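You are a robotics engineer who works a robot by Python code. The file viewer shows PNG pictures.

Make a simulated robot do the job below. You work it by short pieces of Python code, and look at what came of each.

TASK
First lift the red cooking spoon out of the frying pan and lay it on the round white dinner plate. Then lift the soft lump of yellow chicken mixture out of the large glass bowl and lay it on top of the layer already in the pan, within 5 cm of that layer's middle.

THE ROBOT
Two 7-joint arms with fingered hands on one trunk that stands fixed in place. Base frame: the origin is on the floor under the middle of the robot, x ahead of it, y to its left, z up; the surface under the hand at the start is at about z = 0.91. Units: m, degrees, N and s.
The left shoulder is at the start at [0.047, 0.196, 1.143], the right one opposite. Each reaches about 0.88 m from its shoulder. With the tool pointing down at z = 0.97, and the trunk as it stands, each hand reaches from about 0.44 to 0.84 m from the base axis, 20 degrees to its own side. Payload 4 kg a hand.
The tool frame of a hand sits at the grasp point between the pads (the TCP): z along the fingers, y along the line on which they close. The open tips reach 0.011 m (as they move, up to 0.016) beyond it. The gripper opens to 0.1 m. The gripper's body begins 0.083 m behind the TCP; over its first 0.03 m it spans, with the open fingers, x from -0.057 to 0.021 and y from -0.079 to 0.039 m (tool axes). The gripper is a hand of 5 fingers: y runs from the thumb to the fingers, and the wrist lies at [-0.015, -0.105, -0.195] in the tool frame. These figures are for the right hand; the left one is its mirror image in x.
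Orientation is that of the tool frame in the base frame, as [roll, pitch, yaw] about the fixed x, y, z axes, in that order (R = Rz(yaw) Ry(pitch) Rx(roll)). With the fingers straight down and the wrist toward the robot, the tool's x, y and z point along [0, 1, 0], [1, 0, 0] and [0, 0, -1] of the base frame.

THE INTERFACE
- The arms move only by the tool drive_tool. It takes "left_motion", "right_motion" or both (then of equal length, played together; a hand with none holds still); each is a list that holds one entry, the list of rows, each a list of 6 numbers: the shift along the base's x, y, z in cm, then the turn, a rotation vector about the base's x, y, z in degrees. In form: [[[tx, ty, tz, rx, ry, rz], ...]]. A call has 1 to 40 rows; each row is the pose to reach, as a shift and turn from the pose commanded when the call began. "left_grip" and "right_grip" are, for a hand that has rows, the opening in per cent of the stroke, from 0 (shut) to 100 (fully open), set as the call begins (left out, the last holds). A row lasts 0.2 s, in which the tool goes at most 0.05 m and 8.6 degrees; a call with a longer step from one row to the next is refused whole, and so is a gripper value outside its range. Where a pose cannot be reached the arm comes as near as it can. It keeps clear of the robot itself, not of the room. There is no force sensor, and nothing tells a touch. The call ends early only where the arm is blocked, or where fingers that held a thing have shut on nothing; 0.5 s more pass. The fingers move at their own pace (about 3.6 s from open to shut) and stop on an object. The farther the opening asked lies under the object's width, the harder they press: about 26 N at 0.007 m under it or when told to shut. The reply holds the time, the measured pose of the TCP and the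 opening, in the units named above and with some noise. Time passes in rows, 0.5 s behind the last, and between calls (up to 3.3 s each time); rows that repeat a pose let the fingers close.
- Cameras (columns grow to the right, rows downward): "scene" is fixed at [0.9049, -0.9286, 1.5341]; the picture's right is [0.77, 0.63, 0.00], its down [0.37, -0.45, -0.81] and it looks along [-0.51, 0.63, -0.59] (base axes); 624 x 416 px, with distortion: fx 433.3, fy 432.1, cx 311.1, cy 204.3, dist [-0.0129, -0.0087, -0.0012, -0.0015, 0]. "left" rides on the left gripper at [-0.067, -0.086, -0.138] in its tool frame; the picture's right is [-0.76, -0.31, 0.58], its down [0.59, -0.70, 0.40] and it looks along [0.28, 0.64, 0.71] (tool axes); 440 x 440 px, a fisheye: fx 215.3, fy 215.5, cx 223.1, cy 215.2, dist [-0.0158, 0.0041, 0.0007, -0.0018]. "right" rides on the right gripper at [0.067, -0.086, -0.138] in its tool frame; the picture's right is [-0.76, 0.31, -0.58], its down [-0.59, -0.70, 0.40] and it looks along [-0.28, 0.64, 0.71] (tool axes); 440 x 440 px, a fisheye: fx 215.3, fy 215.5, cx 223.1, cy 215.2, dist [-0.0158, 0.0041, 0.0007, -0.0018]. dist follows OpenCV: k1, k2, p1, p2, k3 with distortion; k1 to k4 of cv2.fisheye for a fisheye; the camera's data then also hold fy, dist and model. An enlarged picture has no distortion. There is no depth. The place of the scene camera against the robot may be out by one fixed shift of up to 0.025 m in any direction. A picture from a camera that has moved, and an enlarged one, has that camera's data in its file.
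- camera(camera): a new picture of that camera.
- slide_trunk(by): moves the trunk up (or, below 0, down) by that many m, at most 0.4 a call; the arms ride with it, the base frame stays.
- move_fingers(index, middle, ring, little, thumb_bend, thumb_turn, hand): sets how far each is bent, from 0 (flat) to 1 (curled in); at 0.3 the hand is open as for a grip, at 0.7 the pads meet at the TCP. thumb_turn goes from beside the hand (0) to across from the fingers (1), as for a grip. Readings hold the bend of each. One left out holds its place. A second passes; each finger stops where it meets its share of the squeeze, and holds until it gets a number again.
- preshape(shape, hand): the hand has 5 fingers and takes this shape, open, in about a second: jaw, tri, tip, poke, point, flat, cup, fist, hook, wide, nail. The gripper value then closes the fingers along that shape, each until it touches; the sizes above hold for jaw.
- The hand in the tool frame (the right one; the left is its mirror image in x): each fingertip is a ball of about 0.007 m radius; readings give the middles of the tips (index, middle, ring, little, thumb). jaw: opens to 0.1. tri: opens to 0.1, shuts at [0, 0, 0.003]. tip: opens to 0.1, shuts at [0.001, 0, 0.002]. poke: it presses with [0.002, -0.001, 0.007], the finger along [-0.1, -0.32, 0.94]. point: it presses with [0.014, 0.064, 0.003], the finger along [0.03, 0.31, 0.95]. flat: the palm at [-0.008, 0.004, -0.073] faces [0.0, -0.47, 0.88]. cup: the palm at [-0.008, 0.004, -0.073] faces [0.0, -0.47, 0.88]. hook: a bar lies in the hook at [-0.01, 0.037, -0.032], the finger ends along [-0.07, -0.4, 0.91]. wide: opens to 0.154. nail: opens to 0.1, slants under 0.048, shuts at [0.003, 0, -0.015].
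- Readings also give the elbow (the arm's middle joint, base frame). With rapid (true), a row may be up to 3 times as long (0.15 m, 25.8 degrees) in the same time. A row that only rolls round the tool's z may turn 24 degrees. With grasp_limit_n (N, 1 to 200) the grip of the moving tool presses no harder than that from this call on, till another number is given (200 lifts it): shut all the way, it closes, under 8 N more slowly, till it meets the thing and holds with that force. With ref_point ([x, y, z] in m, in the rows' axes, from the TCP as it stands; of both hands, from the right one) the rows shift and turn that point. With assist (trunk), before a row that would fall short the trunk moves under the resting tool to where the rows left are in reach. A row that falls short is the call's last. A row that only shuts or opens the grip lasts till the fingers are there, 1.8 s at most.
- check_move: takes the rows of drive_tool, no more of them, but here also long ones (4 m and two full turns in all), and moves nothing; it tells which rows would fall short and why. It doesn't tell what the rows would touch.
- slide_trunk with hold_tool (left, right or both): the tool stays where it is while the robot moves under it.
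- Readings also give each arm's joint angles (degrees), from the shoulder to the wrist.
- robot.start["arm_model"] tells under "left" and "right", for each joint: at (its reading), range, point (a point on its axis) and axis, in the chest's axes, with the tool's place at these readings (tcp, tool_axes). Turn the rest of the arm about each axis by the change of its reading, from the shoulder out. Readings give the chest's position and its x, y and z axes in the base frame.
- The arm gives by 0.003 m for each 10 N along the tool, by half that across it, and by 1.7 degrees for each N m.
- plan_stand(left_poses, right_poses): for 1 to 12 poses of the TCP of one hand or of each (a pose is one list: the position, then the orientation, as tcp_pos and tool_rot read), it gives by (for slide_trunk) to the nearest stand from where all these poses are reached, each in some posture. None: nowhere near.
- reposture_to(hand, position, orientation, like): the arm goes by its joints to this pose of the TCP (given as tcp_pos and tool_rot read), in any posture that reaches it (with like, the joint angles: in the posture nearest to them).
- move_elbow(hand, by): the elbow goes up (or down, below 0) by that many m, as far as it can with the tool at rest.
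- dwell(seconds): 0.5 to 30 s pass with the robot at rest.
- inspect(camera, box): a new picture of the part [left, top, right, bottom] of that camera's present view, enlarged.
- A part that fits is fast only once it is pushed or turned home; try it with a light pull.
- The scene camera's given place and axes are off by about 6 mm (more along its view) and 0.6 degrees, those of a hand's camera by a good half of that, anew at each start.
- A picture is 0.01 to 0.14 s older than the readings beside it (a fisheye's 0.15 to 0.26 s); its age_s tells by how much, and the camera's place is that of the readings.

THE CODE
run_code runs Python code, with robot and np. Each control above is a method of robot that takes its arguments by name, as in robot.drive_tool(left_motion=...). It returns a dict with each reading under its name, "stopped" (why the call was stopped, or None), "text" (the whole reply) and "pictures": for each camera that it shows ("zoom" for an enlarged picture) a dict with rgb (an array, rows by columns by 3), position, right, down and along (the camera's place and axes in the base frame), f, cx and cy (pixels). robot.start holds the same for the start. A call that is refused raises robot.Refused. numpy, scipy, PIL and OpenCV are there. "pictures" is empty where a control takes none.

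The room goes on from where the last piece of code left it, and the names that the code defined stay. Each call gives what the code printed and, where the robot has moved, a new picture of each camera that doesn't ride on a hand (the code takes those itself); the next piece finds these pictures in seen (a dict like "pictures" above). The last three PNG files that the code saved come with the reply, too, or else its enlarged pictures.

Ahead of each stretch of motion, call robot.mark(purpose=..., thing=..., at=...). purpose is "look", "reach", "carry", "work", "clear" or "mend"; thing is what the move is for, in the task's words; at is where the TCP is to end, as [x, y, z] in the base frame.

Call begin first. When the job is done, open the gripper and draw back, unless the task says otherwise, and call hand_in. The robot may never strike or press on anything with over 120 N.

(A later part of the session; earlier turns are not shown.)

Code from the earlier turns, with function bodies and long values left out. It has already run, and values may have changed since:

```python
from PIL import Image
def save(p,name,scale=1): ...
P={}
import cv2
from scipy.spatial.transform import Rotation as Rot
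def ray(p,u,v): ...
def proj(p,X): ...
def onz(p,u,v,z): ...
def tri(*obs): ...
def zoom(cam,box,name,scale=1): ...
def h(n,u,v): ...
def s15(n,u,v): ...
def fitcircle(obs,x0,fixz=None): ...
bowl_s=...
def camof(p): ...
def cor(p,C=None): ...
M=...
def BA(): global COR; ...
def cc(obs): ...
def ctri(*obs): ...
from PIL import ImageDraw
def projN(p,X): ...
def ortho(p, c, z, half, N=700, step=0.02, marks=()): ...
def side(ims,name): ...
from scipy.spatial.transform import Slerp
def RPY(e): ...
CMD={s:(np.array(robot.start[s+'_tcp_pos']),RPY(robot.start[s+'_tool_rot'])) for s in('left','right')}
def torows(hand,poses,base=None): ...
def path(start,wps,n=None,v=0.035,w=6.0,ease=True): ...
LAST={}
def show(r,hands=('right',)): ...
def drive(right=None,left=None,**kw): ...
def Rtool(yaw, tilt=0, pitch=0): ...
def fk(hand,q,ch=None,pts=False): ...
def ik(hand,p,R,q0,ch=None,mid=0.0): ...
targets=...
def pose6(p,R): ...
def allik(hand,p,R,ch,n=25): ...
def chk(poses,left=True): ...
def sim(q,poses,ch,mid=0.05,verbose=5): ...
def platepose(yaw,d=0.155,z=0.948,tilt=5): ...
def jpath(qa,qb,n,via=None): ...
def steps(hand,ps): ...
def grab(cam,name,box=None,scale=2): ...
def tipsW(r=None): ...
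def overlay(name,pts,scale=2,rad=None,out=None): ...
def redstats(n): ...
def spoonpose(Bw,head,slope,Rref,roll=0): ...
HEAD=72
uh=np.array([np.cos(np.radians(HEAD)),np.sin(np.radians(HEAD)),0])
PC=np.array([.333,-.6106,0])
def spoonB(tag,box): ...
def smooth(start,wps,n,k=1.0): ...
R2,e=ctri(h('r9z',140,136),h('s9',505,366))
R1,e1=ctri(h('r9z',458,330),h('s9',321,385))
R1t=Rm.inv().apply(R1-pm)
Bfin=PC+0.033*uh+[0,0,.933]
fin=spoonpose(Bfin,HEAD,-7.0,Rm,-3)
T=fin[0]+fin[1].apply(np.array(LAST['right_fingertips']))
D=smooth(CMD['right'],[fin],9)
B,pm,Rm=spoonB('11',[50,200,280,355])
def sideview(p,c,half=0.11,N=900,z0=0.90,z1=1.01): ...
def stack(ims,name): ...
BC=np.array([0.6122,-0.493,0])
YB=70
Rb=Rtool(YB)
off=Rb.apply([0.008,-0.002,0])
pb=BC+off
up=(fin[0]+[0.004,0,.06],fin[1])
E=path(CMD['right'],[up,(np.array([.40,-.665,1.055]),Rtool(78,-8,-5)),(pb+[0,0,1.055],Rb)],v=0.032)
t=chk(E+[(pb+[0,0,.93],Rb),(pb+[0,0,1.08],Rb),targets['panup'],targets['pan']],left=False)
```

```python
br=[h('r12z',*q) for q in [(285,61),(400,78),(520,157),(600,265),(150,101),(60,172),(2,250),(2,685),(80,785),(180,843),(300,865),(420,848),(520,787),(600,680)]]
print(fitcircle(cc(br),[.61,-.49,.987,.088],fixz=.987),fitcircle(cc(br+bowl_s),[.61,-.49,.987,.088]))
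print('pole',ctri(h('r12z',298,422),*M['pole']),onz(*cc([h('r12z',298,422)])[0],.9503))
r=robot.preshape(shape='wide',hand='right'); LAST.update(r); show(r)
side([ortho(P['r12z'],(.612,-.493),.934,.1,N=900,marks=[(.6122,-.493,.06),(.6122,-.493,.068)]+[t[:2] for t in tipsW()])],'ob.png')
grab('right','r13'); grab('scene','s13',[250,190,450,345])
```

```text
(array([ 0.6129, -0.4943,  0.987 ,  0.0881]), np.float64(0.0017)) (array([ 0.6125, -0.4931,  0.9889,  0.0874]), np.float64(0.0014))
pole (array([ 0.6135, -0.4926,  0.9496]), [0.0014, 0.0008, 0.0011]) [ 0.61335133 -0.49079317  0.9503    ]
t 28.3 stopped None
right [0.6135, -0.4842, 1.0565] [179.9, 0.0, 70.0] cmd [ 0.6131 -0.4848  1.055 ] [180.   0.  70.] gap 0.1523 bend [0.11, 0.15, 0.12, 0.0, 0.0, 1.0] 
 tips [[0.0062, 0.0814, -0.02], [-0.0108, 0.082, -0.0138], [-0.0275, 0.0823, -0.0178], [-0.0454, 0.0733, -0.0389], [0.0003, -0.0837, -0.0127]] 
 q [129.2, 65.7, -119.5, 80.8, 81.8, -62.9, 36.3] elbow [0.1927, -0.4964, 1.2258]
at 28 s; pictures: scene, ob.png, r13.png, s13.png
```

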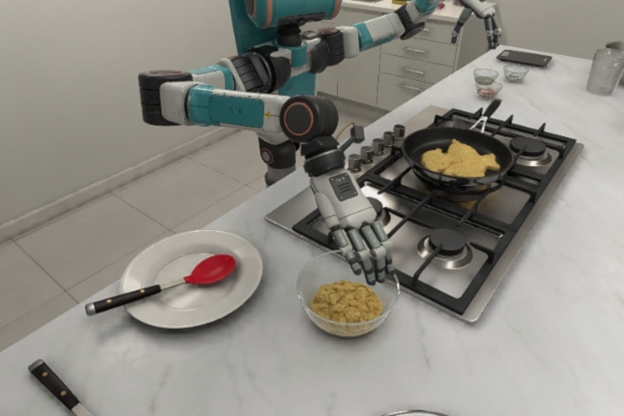

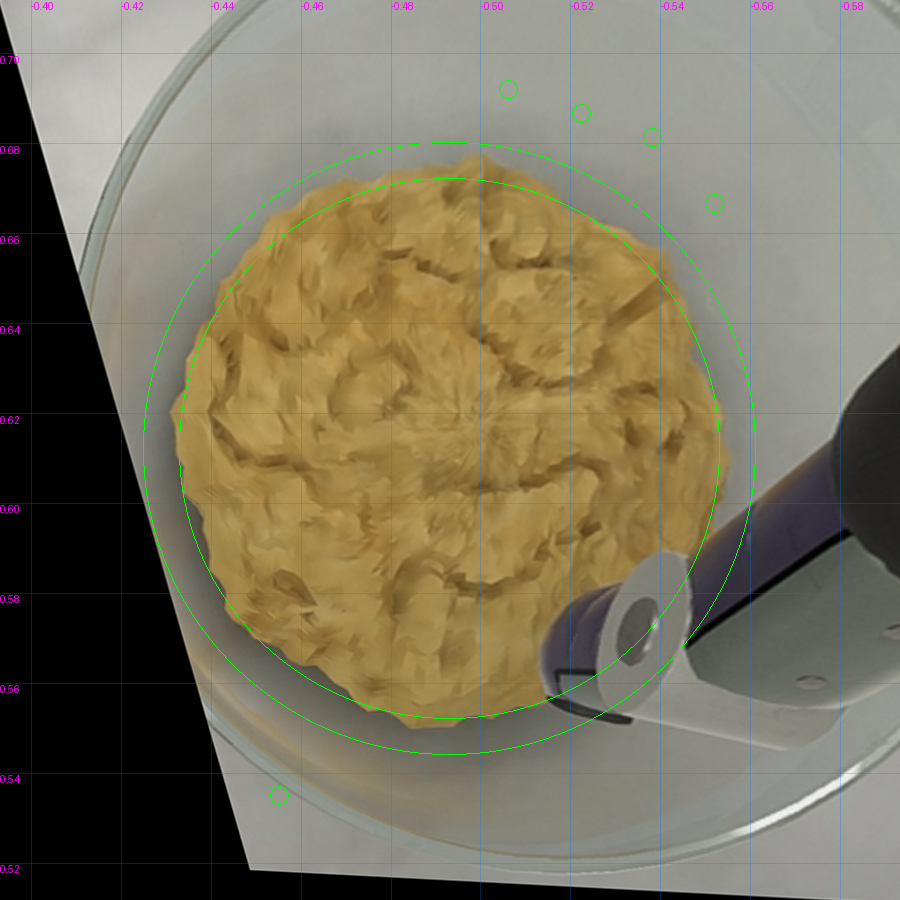

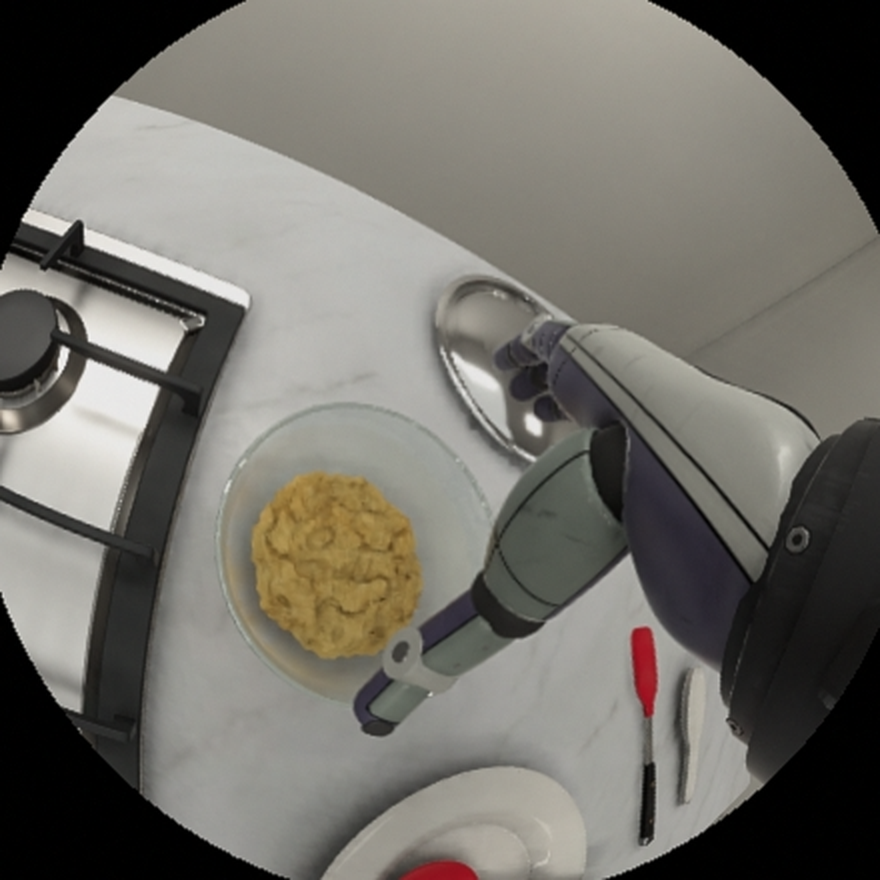

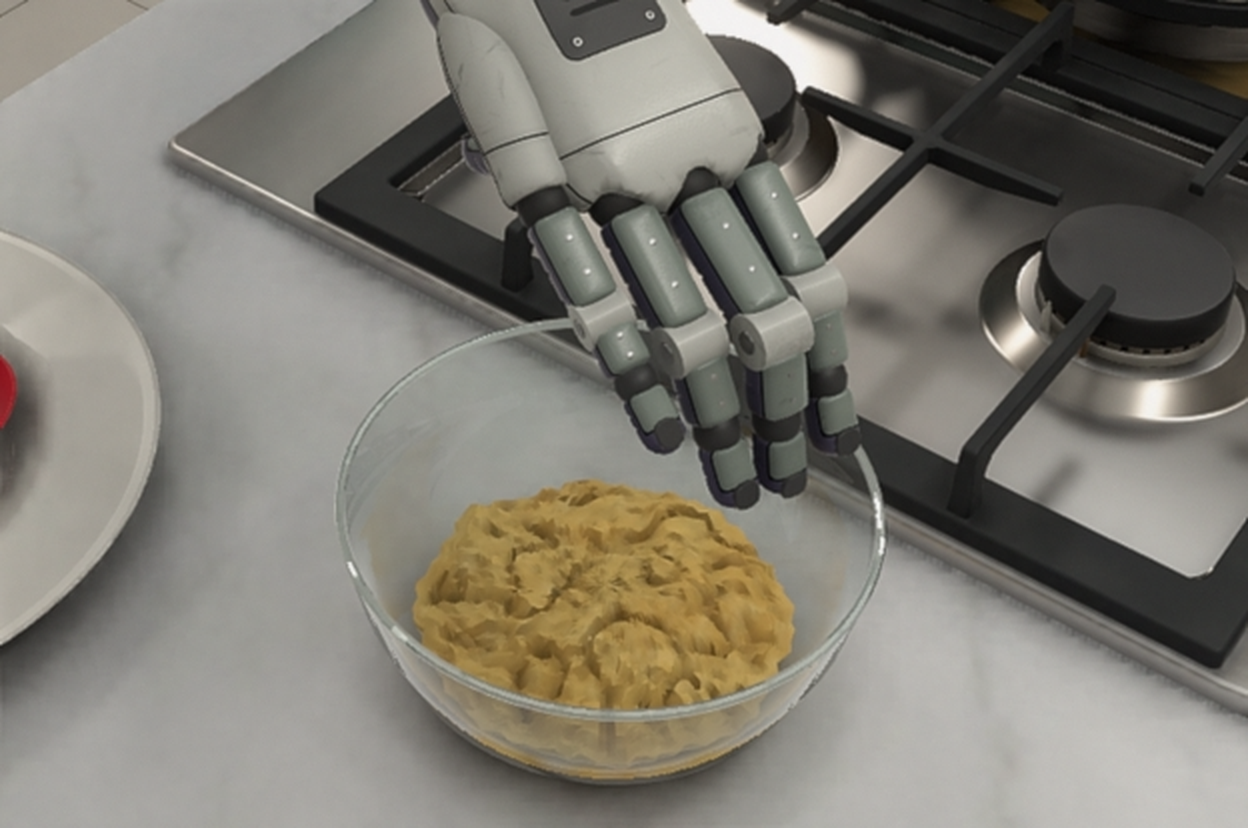

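```python
BC=np.array([0.6127,-0.4935,0]); pb=BC+Rb.apply([0.008,-0.0005,0])-np.array([0.0002,0.0006,0]); pb[2]=0
def wall(z): return np.interp(z,[.916,.92,.93,.94,.95,.96,.97,.988],[.04,.054,.065,.071,.076,.079,.0815,.085])
def tipinfo():
    T=tipsW(); r=np.linalg.norm(T[:,:2]-BC[:2],axis=1); print('tip r',r.round(4),'z',T[:,2].round(4),'to wall',(wall(T[:,2])-r).round(4))
robot.mark(purpose='reach',thing='lump of chicken mixture',at=[float(v) for v in pb+[0,0,.935]])
drive(right=smooth(CMD['right'],[(pb+[0,0,.949],Rb)],11),right_grip=74); tipinfo()
grab('right','r14z',[130,170,300,350]); grab('scene','s14',[270,225,430,345])
```

```text
t 31.0 stopped None
right [0.6147, -0.4847, 0.9523] [179.6, 0.1, 70.1] cmd [ 0.6148 -0.4864  0.949 ] [180.   0.  70.] gap 0.1136 bend [0.27, 0.27, 0.27, 0.21, 0.03, 1.0] 
 tips [[0.006, 0.0629, -0.0039], [-0.0113, 0.063, 0.0004], [-0.027, 0.0635, -0.0026], [-0.0434, 0.0592, -0.025], [-0.0004, -0.0648, -0.001]] 
 q [119.9, 67.1, -123.8, 83.4, 75.5, -50.5, 43.5] elbow [0.1962, -0.5021, 1.1949]
tip r [0.0635 0.0619 0.0649 0.0674 0.0665] z [0.9566 0.9524 0.9554 0.9778 0.9528] to wall [0.0144 0.0148 0.0127 0.0157 0.0104]
at 31 s; pictures: scene, r14z.png, s14.png
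```

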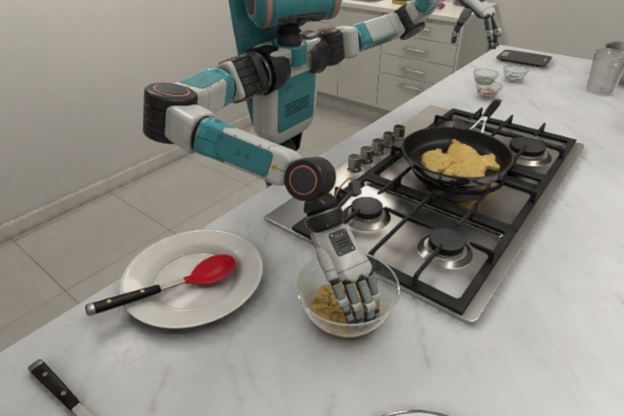

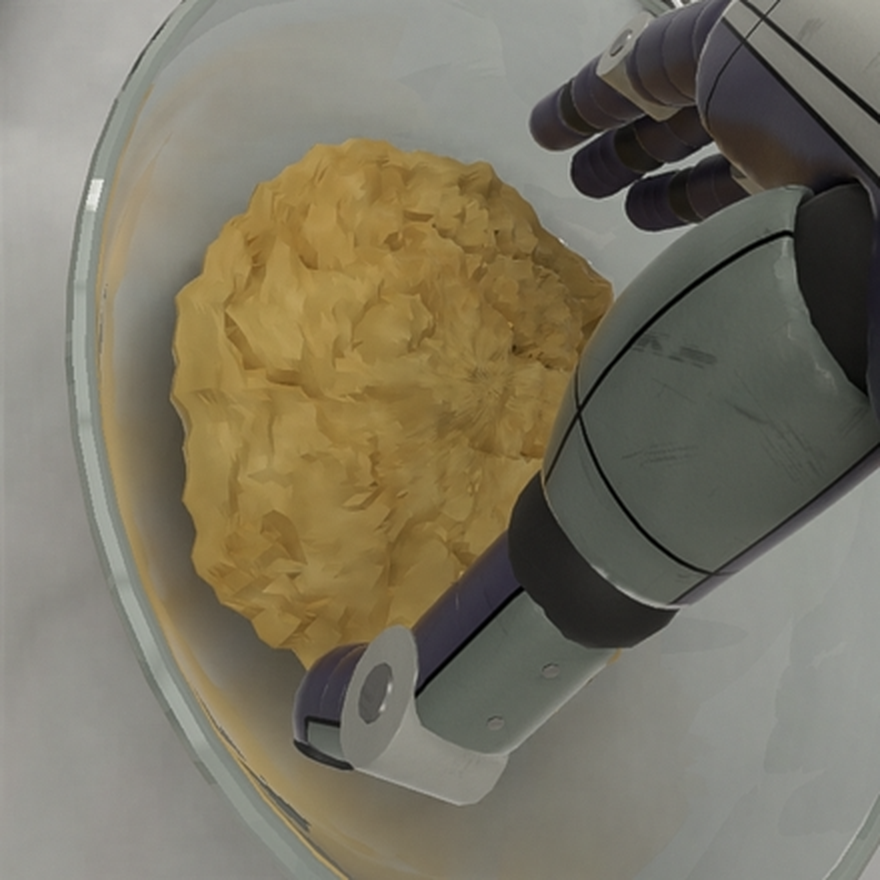

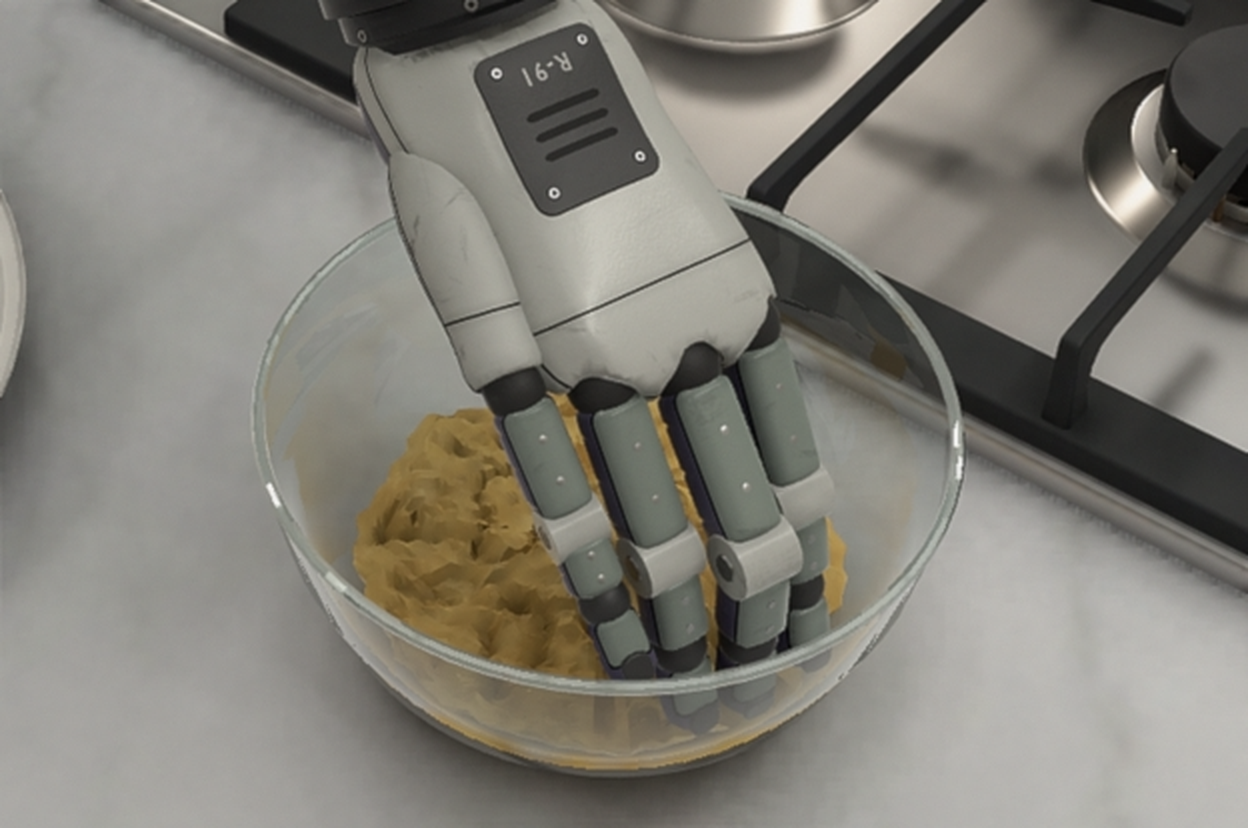

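```python
pb2=pb+Rb.apply([0,0.0012,0]); pb2[2]=0
drive(right=[(pb2+[0,0,z],Rb) for z in (.940,.936,.934,.933)],right_grip=58,grasp_limit_n=12); tipinfo()
grab('right','r15z',[130,170,300,350]); grab('scene','s15',[270,225,430,345])
```

```text
t 32.3 stopped None
right [0.616, -0.4849, 0.9358] [179.8, 0.0, 70.0] cmd [ 0.6159 -0.4868  0.933 ] [180.   0.  70.] gap 0.0815 bend [0.4, 0.38, 0.39, 0.41, 0.37, 0.99] 
 tips [[0.006, 0.0439, 0.003], [-0.0109, 0.0474, 0.0036], [-0.028, 0.0467, -0.0005], [-0.0434, 0.0447, -0.0168], [0.0002, -0.0421, 0.0056]] 
 q [115.1, 67.5, -119.8, 82.9, 73.8, -49.9, 43.8] elbow [0.1974, -0.5019, 1.1811]
tip r [0.0466 0.0476 0.0505 0.0564 0.043 ] z [0.933  0.9324 0.9365 0.9528 0.9301] to wall [0.0202 0.0188 0.0184 0.0205 0.0221]
at 32 s; pictures: scene, r15z.png, s15.png
```

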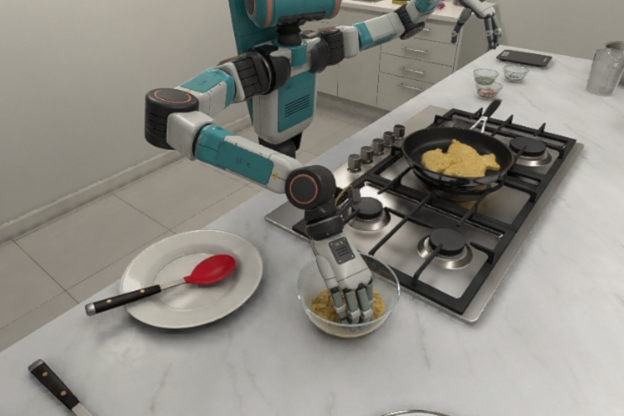

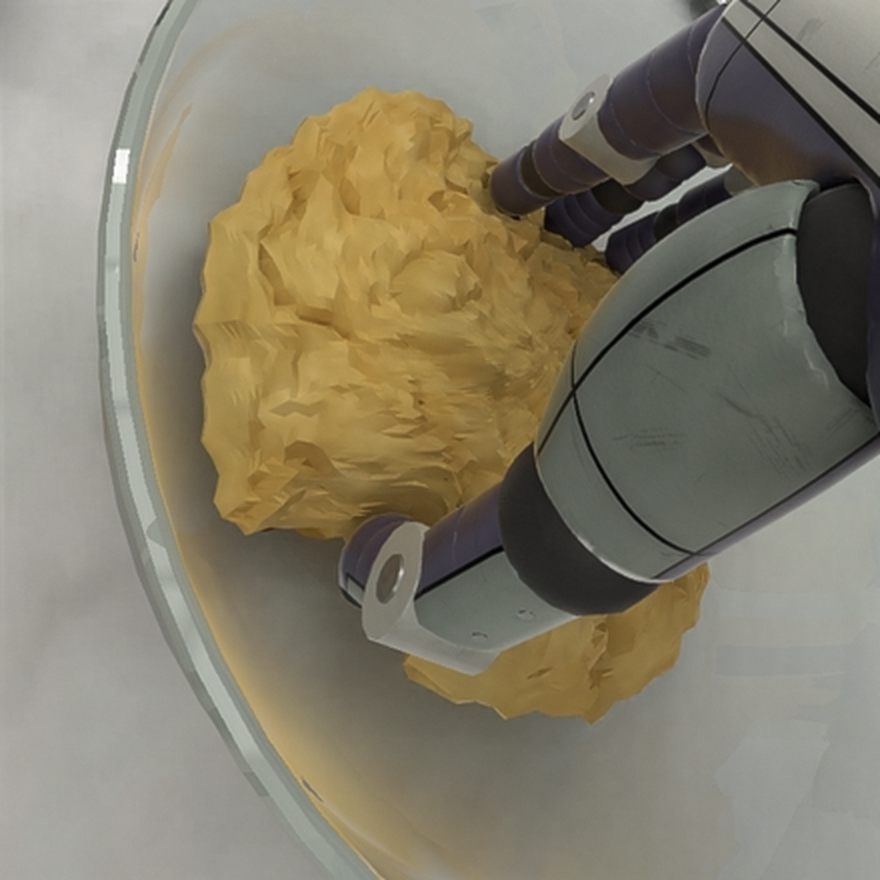

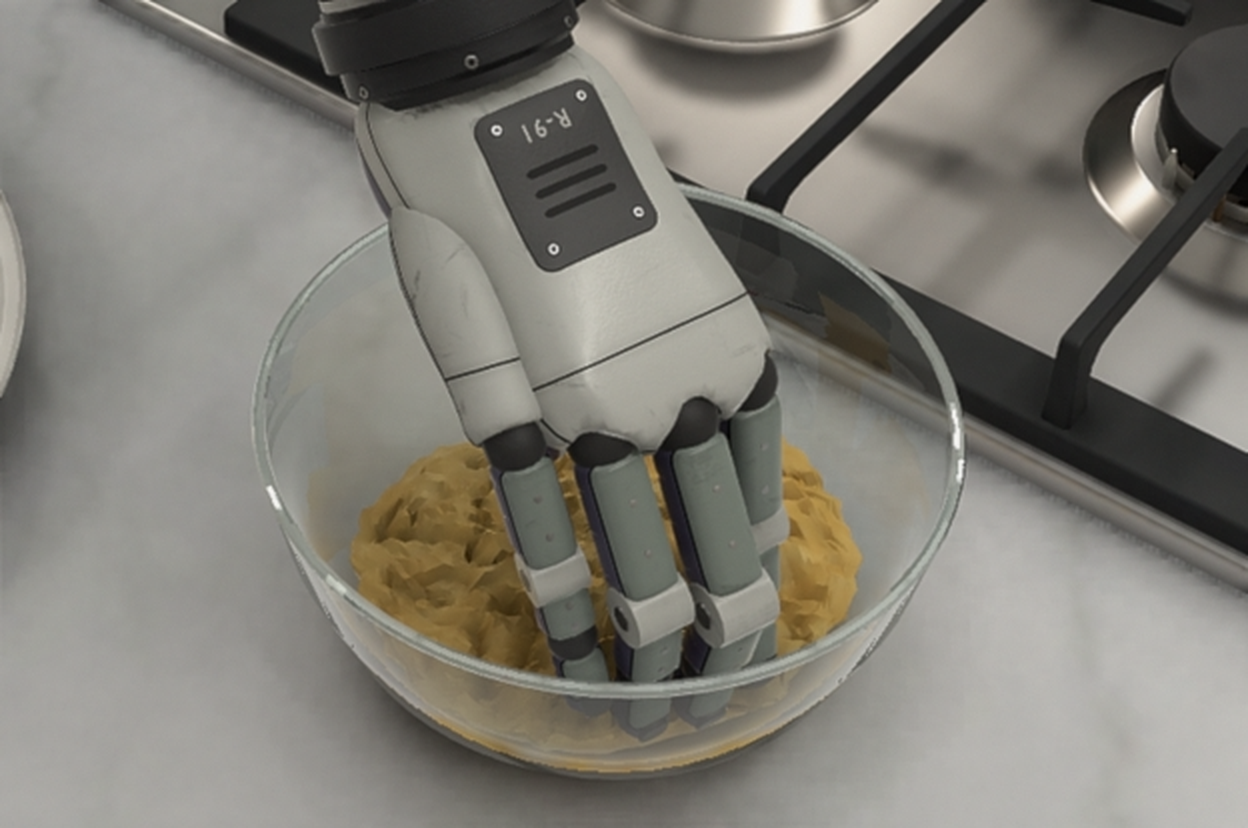

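```python
drive(right=[(pb2+[0,0,z],Rb) for z in (.931,.930,.930)],right_grip=40,grasp_limit_n=12); tipinfo()
grab('right','r16z',[130,170,300,350]); grab('scene','s16',[270,225,430,345])
```

```text
t 33.6 stopped None
right [0.6154, -0.4837, 0.9313] [179.7, 0.0, 70.1] cmd [ 0.6159 -0.4868  0.93  ] [180.   0.  70.] gap 0.0561 bend [0.49, 0.48, 0.49, 0.51, 0.48, 1.0] 
 tips [[0.0052, 0.0334, 0.0043], [-0.0109, 0.0351, 0.0036], [-0.0283, 0.0337, -0.0004], [-0.0432, 0.0333, -0.0132], [0.0012, -0.0309, 0.002]] 
 q [114.7, 67.5, -119.9, 83.1, 73.3, -49.5, 44.3] elbow [0.1968, -0.5027, 1.1801]
tip r [0.036  0.0343 0.0376 0.0463 0.0337] z [0.9272 0.9279 0.9319 0.9447 0.9291] to wall [0.0258 0.0283 0.0285 0.027  0.0304]
at 34 s; pictures: scene, r16z.png, s16.png
```

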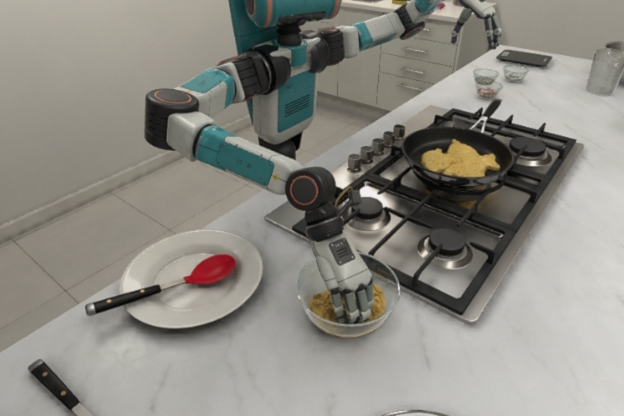

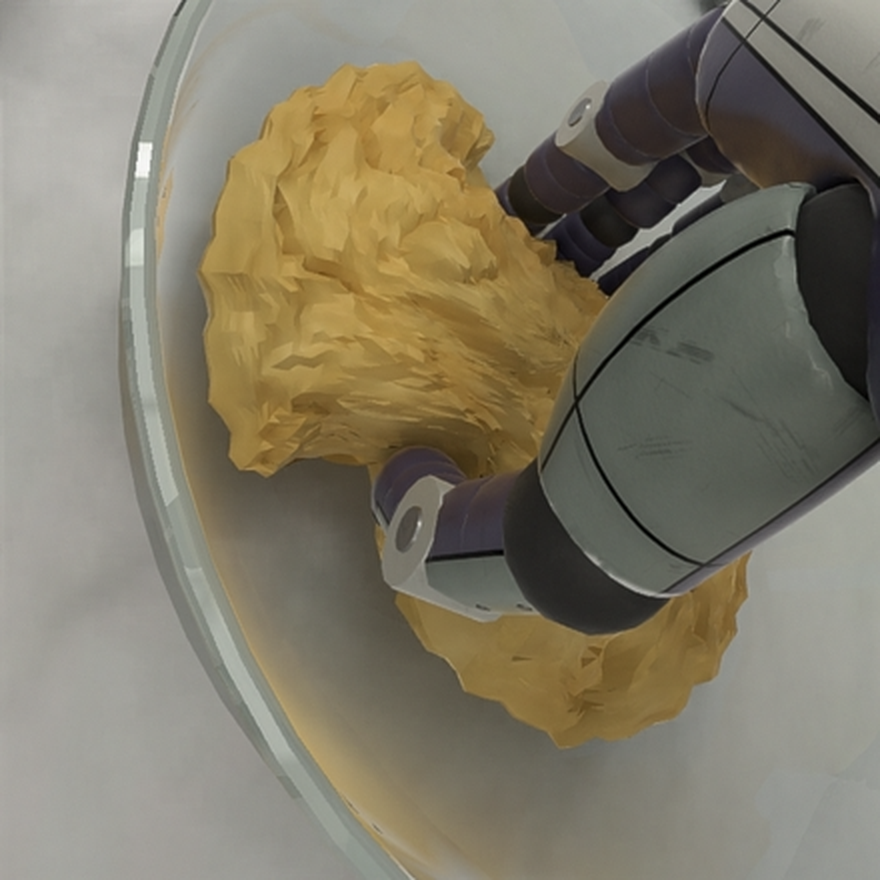

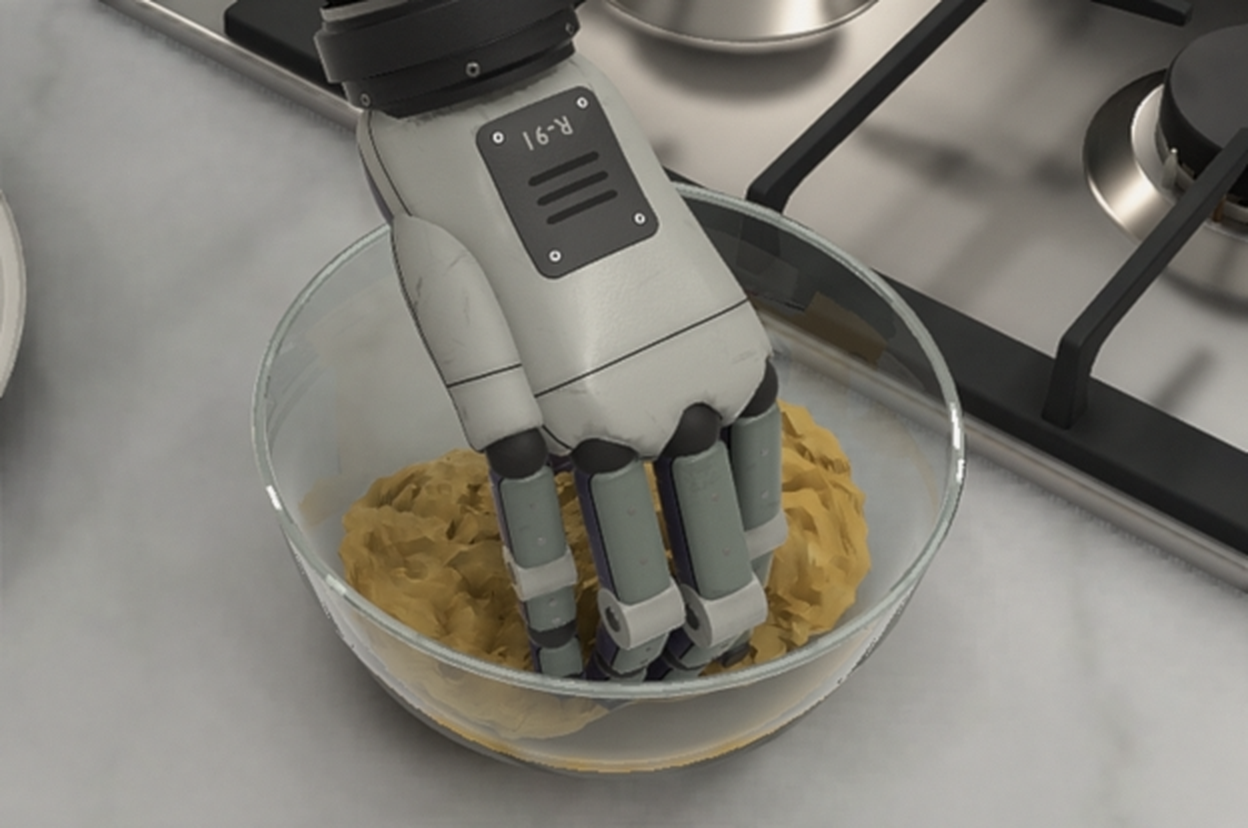

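```python
robot.mark(purpose='carry',thing='lump of chicken mixture',at=[0.578,0.05,0.995])
drive(right=smooth(CMD['right'],[(pb2+[0,0,.98],Rb)],7,k=.6)); tipinfo()
grab('right','r17z',[130,170,300,350]); grab('scene','s17',[270,225,430,345])
```

```text
t 35.6 stopped None
right [0.6157, -0.4843, 0.9805] [179.9, 0.0, 70.0] cmd [ 0.6159 -0.4868  0.98  ] [180.   0.  70.] gap 0.0632 bend [0.44, 0.46, 0.45, 0.46, 0.45, 1.0] 
 tips [[0.006, 0.0377, 0.0031], [-0.0114, 0.038, 0.0042], [-0.0279, 0.038, -0.0003], [-0.0427, 0.0392, -0.0138], [0.0006, -0.0397, 0.0032]] 
 q [118.4, 67.6, -116.6, 82.7, 76.0, -55.9, 40.6] elbow [0.1965, -0.4997, 1.1922]
tip r [0.0405 0.0377 0.0419 0.051  0.0413] z [0.9775 0.9764 0.9809 0.9944 0.9772] to wall [0.0424 0.045  0.0418 0.034  0.0416]
at 36 s; pictures: scene, r17z.png, s17.png
```

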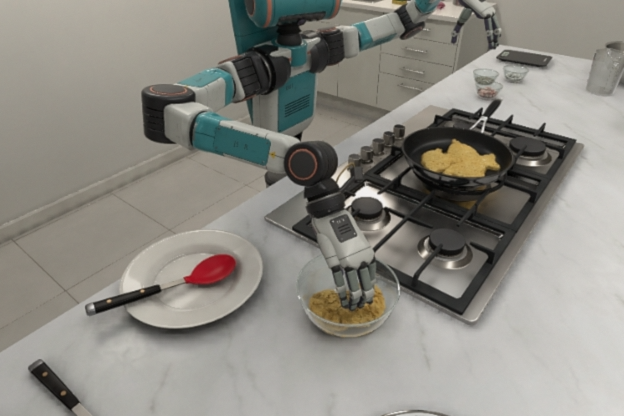

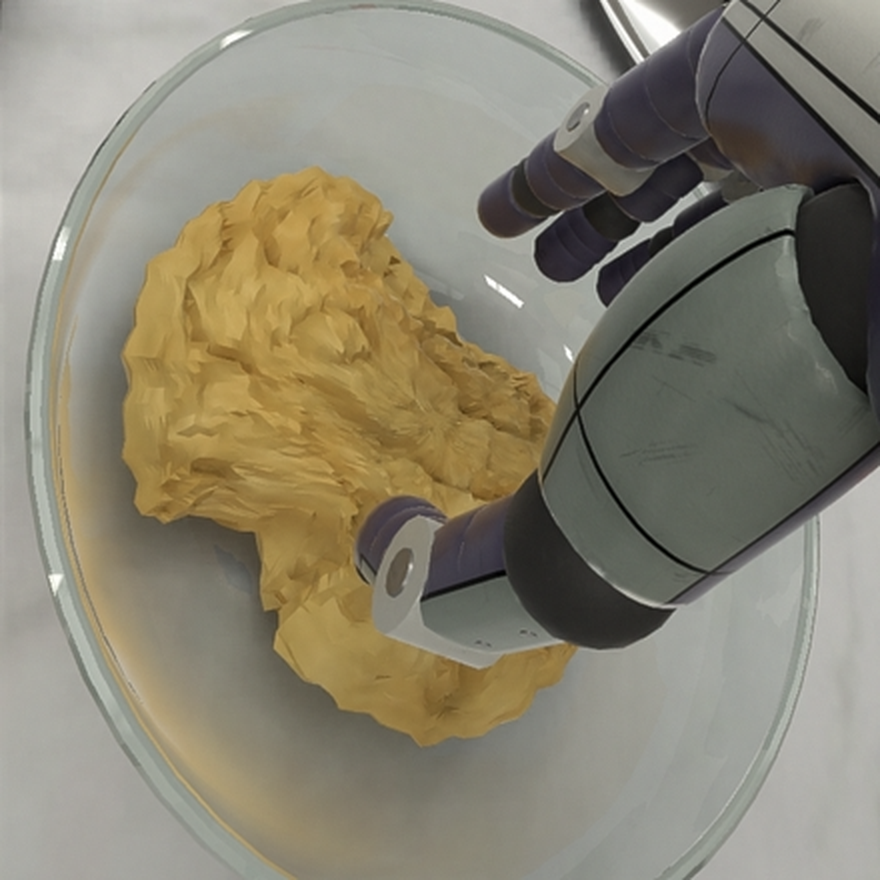

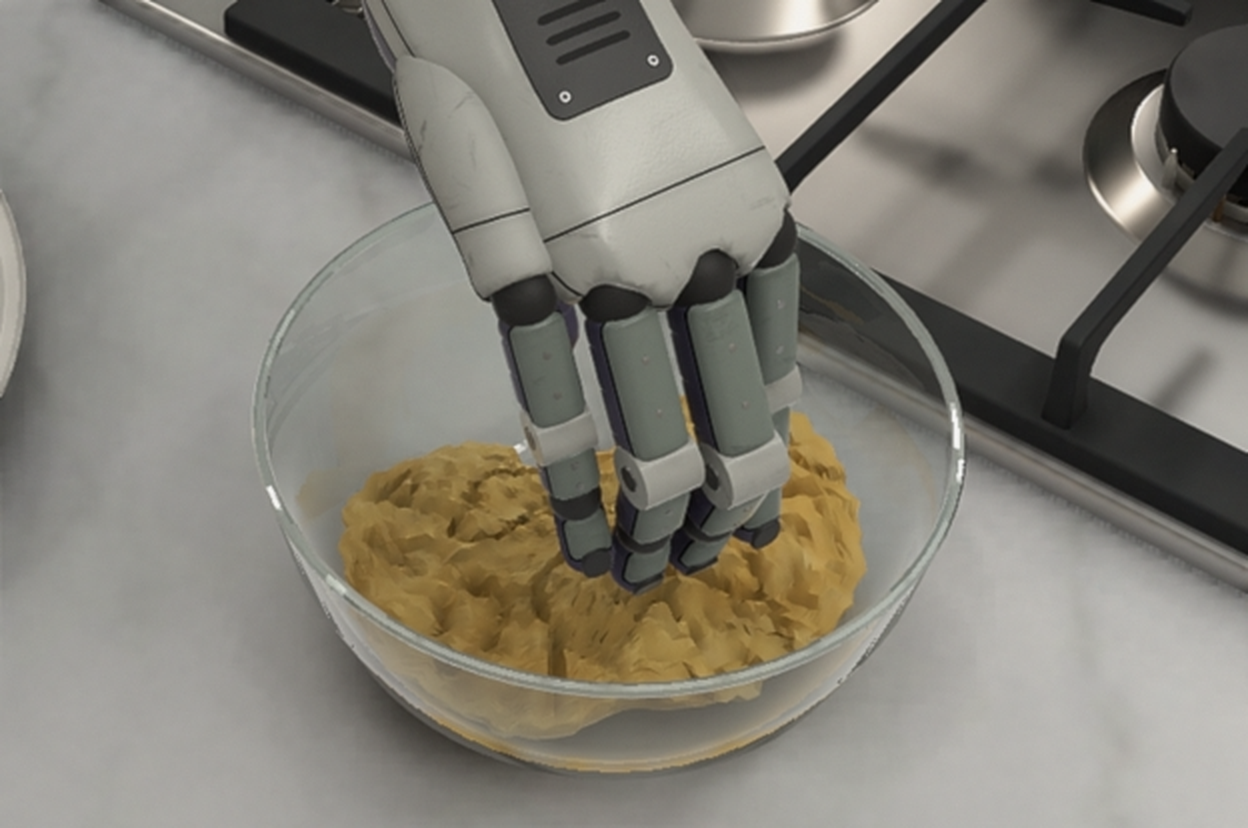

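```python
grab('right','r18z',[140,200,260,320]); grab('scene','s18',[298,270,398,340])
T=tipsW()
side([ortho(P['r17z'],(.612,-.493),.935,.09,N=750,marks=[(.6127,-.4935,.068)]+[t[:2] for t in T]),ortho(P['s18'],(.612,-.493),.935,.09,N=750,marks=[(.6127,-.4935,.068)]+[t[:2] for t in T])],'ob.png')
print(LAST['text'])
```

```text
clock: 35.6
left_tcp_pos: [0.4485, 0.3608, 1.1825]
left_tool_rot: [-179.9, 0.0, 90.0]
left_finger_gap: 0.0999
left_shape: jaw
left_bend: [0.3, 0.3, 0.3, 0.3, 0.3, 0.98]
left_fingertips: [[-0.0065, 0.0556, 0.0], [0.011, 0.0563, 0.0044], [0.0273, 0.0581, -0.0001], [0.0426, 0.0544, -0.0209], [-0.0005, -0.0579, 0.0028]]
left_joint angles: [103.5, 76.7, -55.6, 112.5, 86.5, -98.3, 33.6]
left_elbow: [0.1481, 0.5232, 1.1762]
right_tcp_pos: [0.6157, -0.4843, 0.9805]
right_tool_rot: [179.9, 0.0, 70.0]
right_finger_gap: 0.0632
right_shape: wide
right_bend: [0.44, 0.46, 0.45, 0.46, 0.45, 1.0]
right_fingertips: [[0.006, 0.0377, 0.0031], [-0.0114, 0.038, 0.0042], [-0.0279, 0.038, -0.0003], [-0.0427, 0.0392, -0.0138], [0.0006, -0.0397, 0.0032]]
right_joint angles: [118.4, 67.6, -116.6, 82.7, 76.0, -55.9, 40.6]
right_elbow: [0.1965, -0.4997, 1.1922]
right joints allow a turn about the tool's z of: [110.0, -80.0]
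trunk travel left (down, up): [-0.342, 0.405]
chest position: [0.0276, -0.0004, 1.1457]
chest axes: [[0.9958, 0.0, -0.0917], [0.0, 1.0, 0.0001], [0.0917, -0.0001, 0.9958]]
at 36 s; pictures: r18z.png, s18.png, ob.png
```

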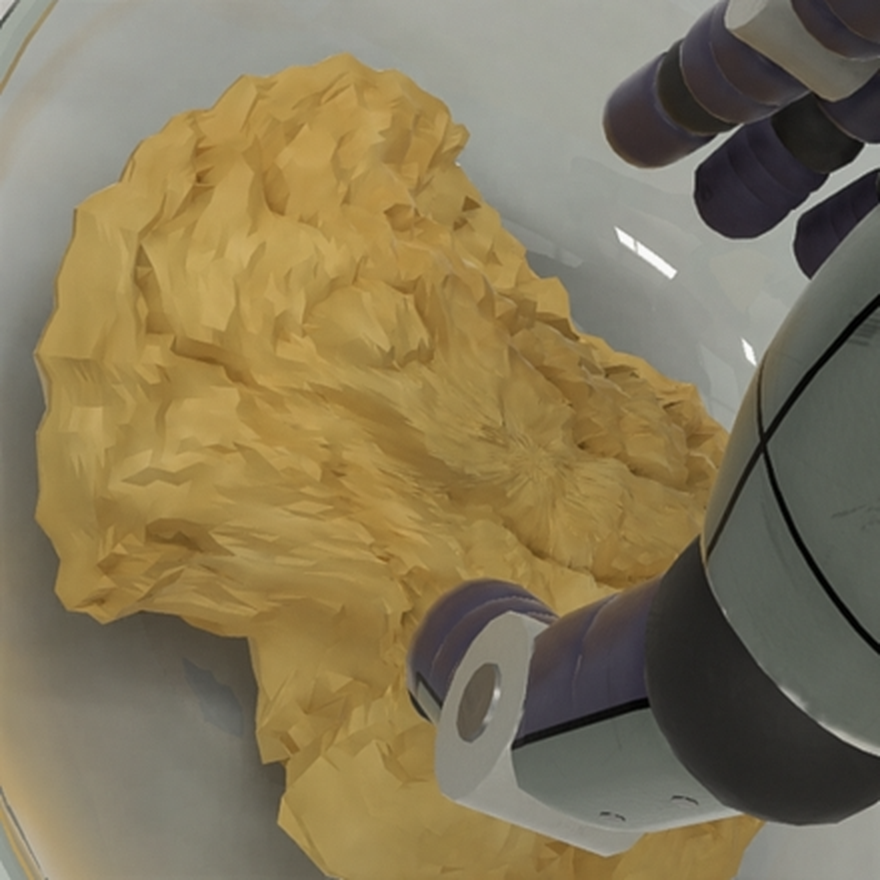

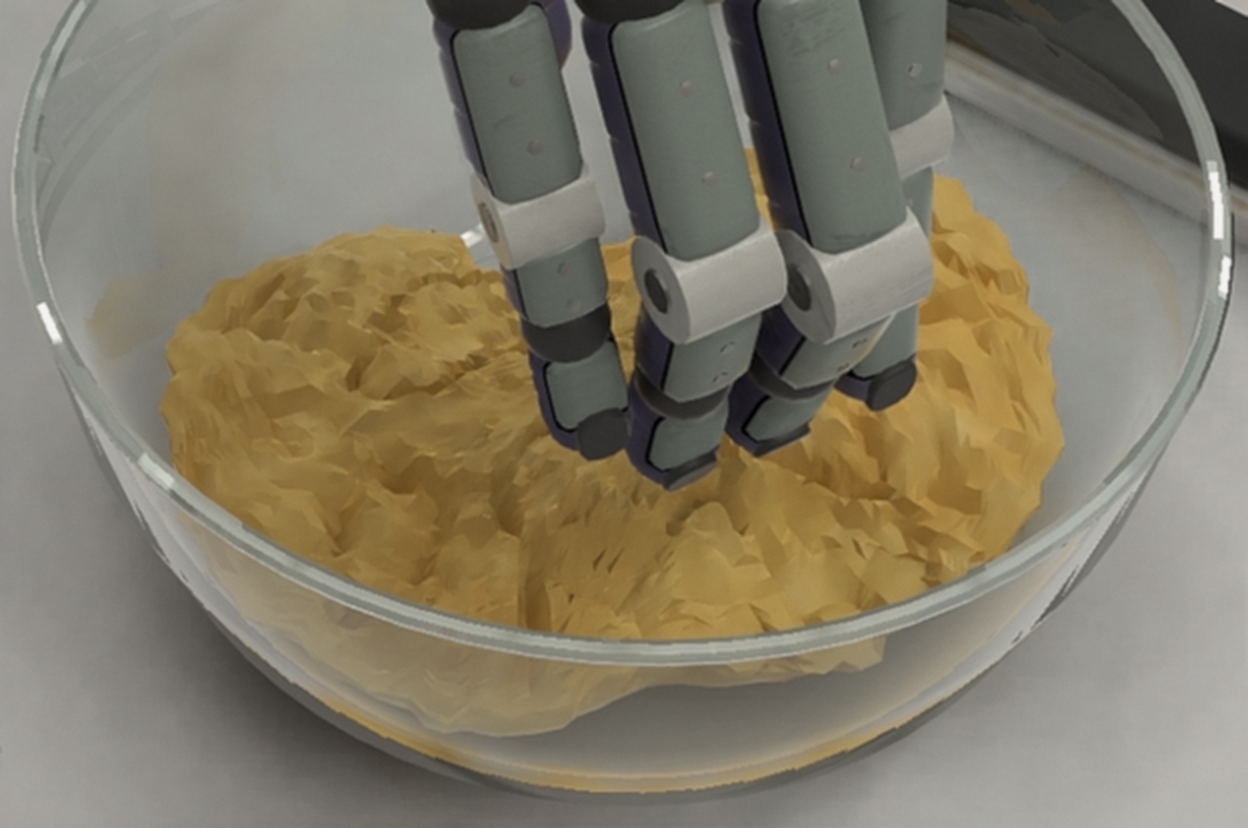

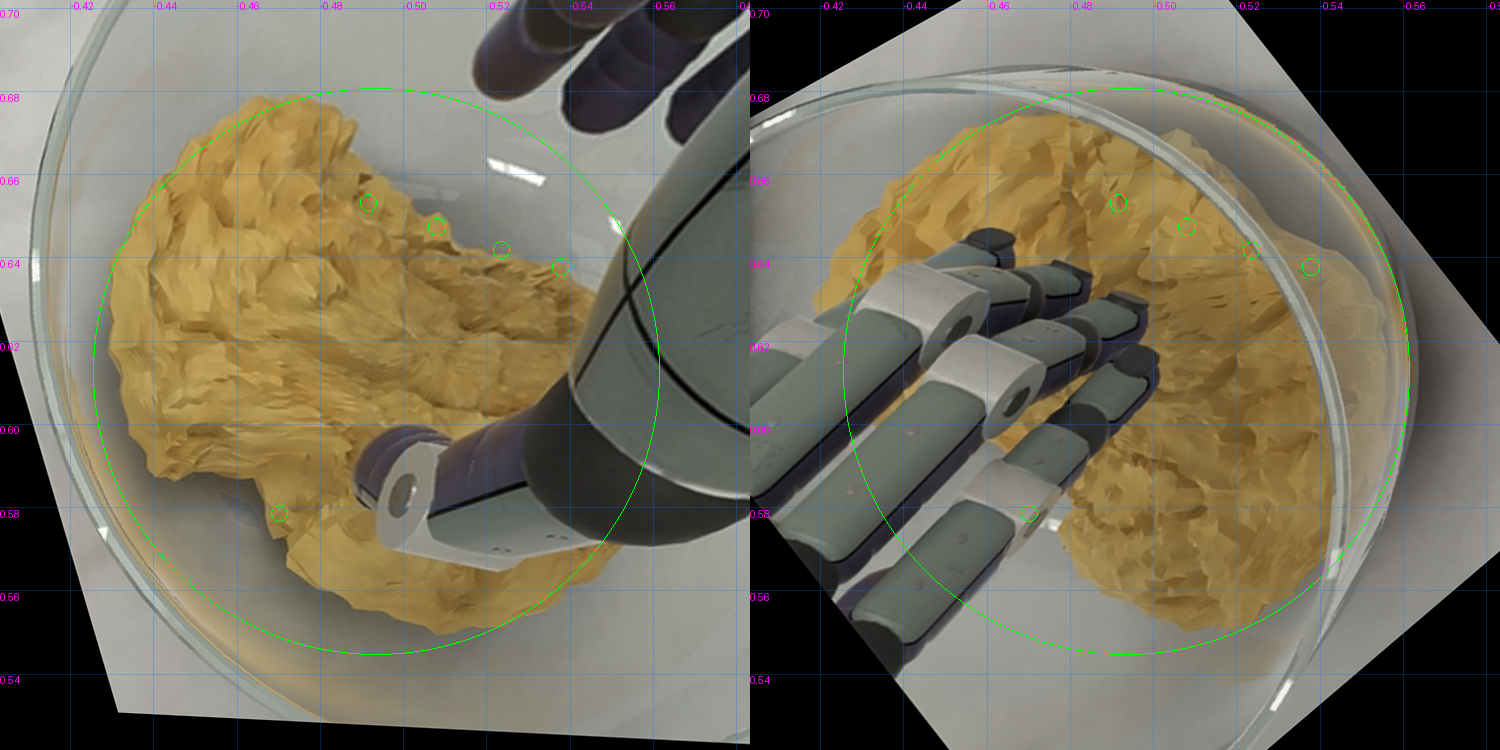

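```python
print('pole',ctri(h('r18z',537,465),h('s18',585,485)))
Rb2=Rtool(YB,-5); pb3=pb2+np.array([0,-0.001,0])
robot.mark(purpose='mend',thing='lump of chicken mixture',at=[float(v) for v in pb3+[0,0,.929]])
zs=[.978,.975,.972,.968,.962,.953,.944,.937,.933]
sl=Slerp([0,1],Rot.concatenate([Rb,Rb2]))
drive(right=[(pb3+[0,0,z],sl(min(1,(i+1)/6))) for i,z in enumerate(zs)],right_grip=62); tipinfo()
grab('right','r19z',[130,170,300,350]); grab('scene','s19',[270,225,430,345])
```

```text
pole (array([ 0.6187, -0.5062,  0.9355]), [0.0006, 0.0006])
t 38.0 stopped None
right [0.6173, -0.4858, 0.9386] [179.4, -4.4, 70.3] cmd [ 0.6159 -0.4878  0.933 ] [180.  -5.  70.] gap 0.0952 bend [0.32, 0.33, 0.33, 0.32, 0.32, 0.98] 
 tips [[0.0063, 0.0534, 0.002], [-0.0112, 0.0529, 0.004], [-0.0267, 0.0544, -0.0002], [-0.043, 0.0519, -0.0204], [-0.0006, -0.0553, 0.0031]] 
 q [114.3, 68.9, -118.5, 82.0, 77.8, -47.0, 41.5] elbow [0.1891, -0.5062, 1.1774]
tip r [0.0572 0.0547 0.0589 0.0642 0.0542] z [0.9376 0.9343 0.9373 0.9562 0.9349] to wall [0.0124 0.0129 0.0105 0.0136 0.0137]
at 38 s; pictures: scene, r19z.png, s19.png
```

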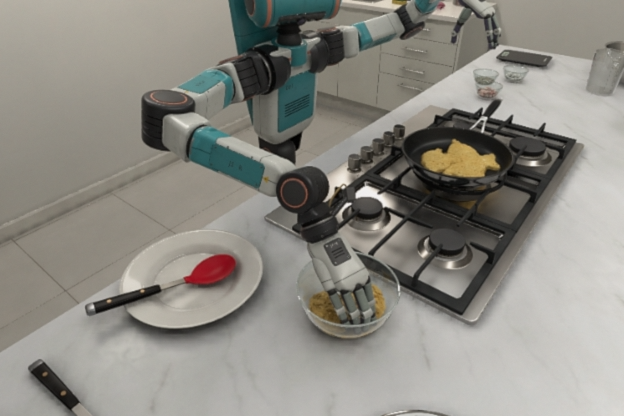

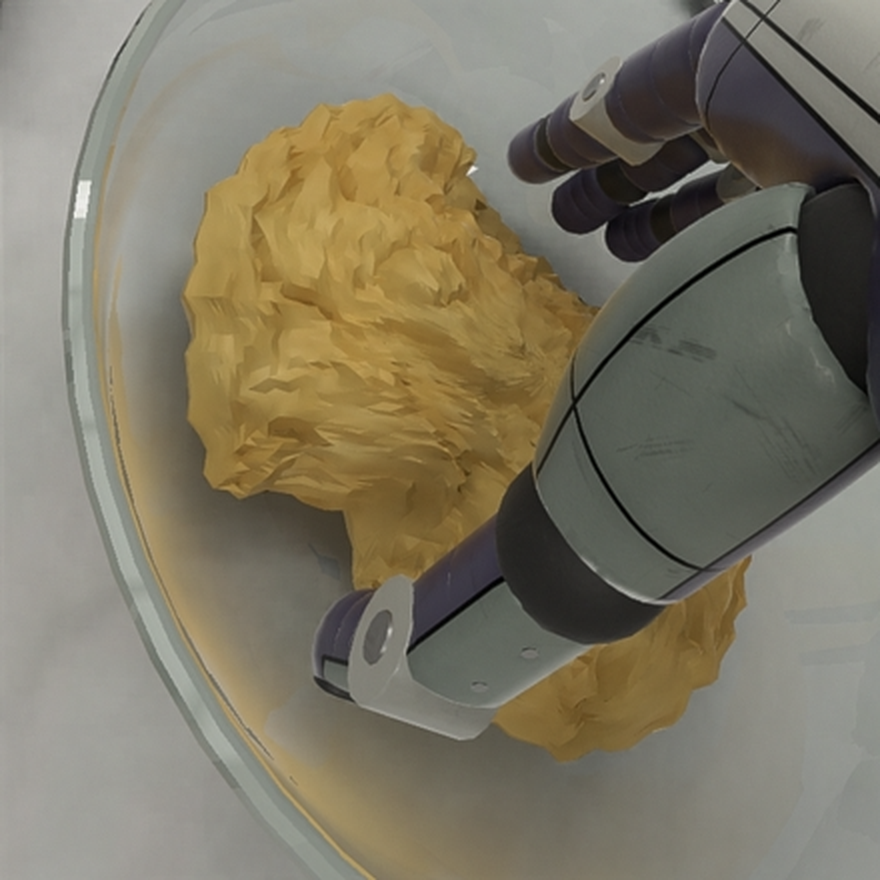

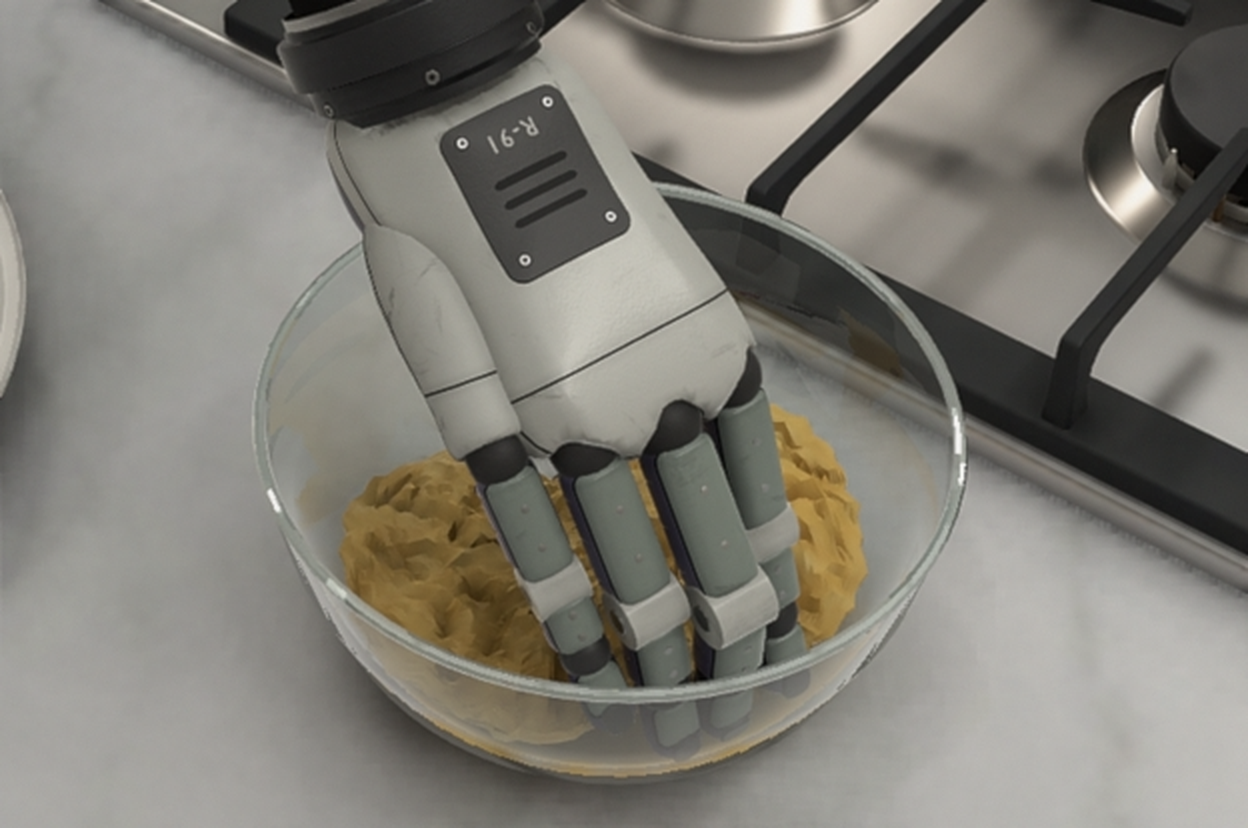

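```python
pb4=pb3-Rb.apply([0,0.0015,0]); pb4[2]=0
drive(right=[(pb4+[0,0,z],Rb2) for z in (.932,.929,.9275,.927,.927,.927,.927)],right_grip=18,grasp_limit_n=12); tipinfo()
grab('right','r20z',[130,170,300,350]); grab('scene','s20',[270,225,430,345])
```

```text
t 39.9 stopped None
right [0.6139, -0.487, 0.9283] [-179.9, -4.6, 70.2] cmd [ 0.6145 -0.4873  0.927 ] [180.  -5.  70.] gap 0.0355 bend [0.6, 0.6, 0.61, 0.62, 0.53, 1.0] 
 tips [[0.0063, 0.02, 0.004], [-0.0107, 0.0185, 0.0035], [-0.0281, 0.0188, 0.0012], [-0.0429, 0.019, -0.0114], [0.0012, -0.0299, 0.0028]] 
 q [113.4, 69.1, -118.7, 82.1, 78.0, -46.6, 41.6] elbow [0.1917, -0.5053, 1.1768]
tip r [0.023  0.0178 0.0278 0.0413 0.032 ] z [0.9248 0.9239 0.9248 0.9362 0.9257] to wall [0.0362 0.0405 0.0315 0.0275 0.0282]
at 40 s; pictures: scene, r20z.png, s20.png
```

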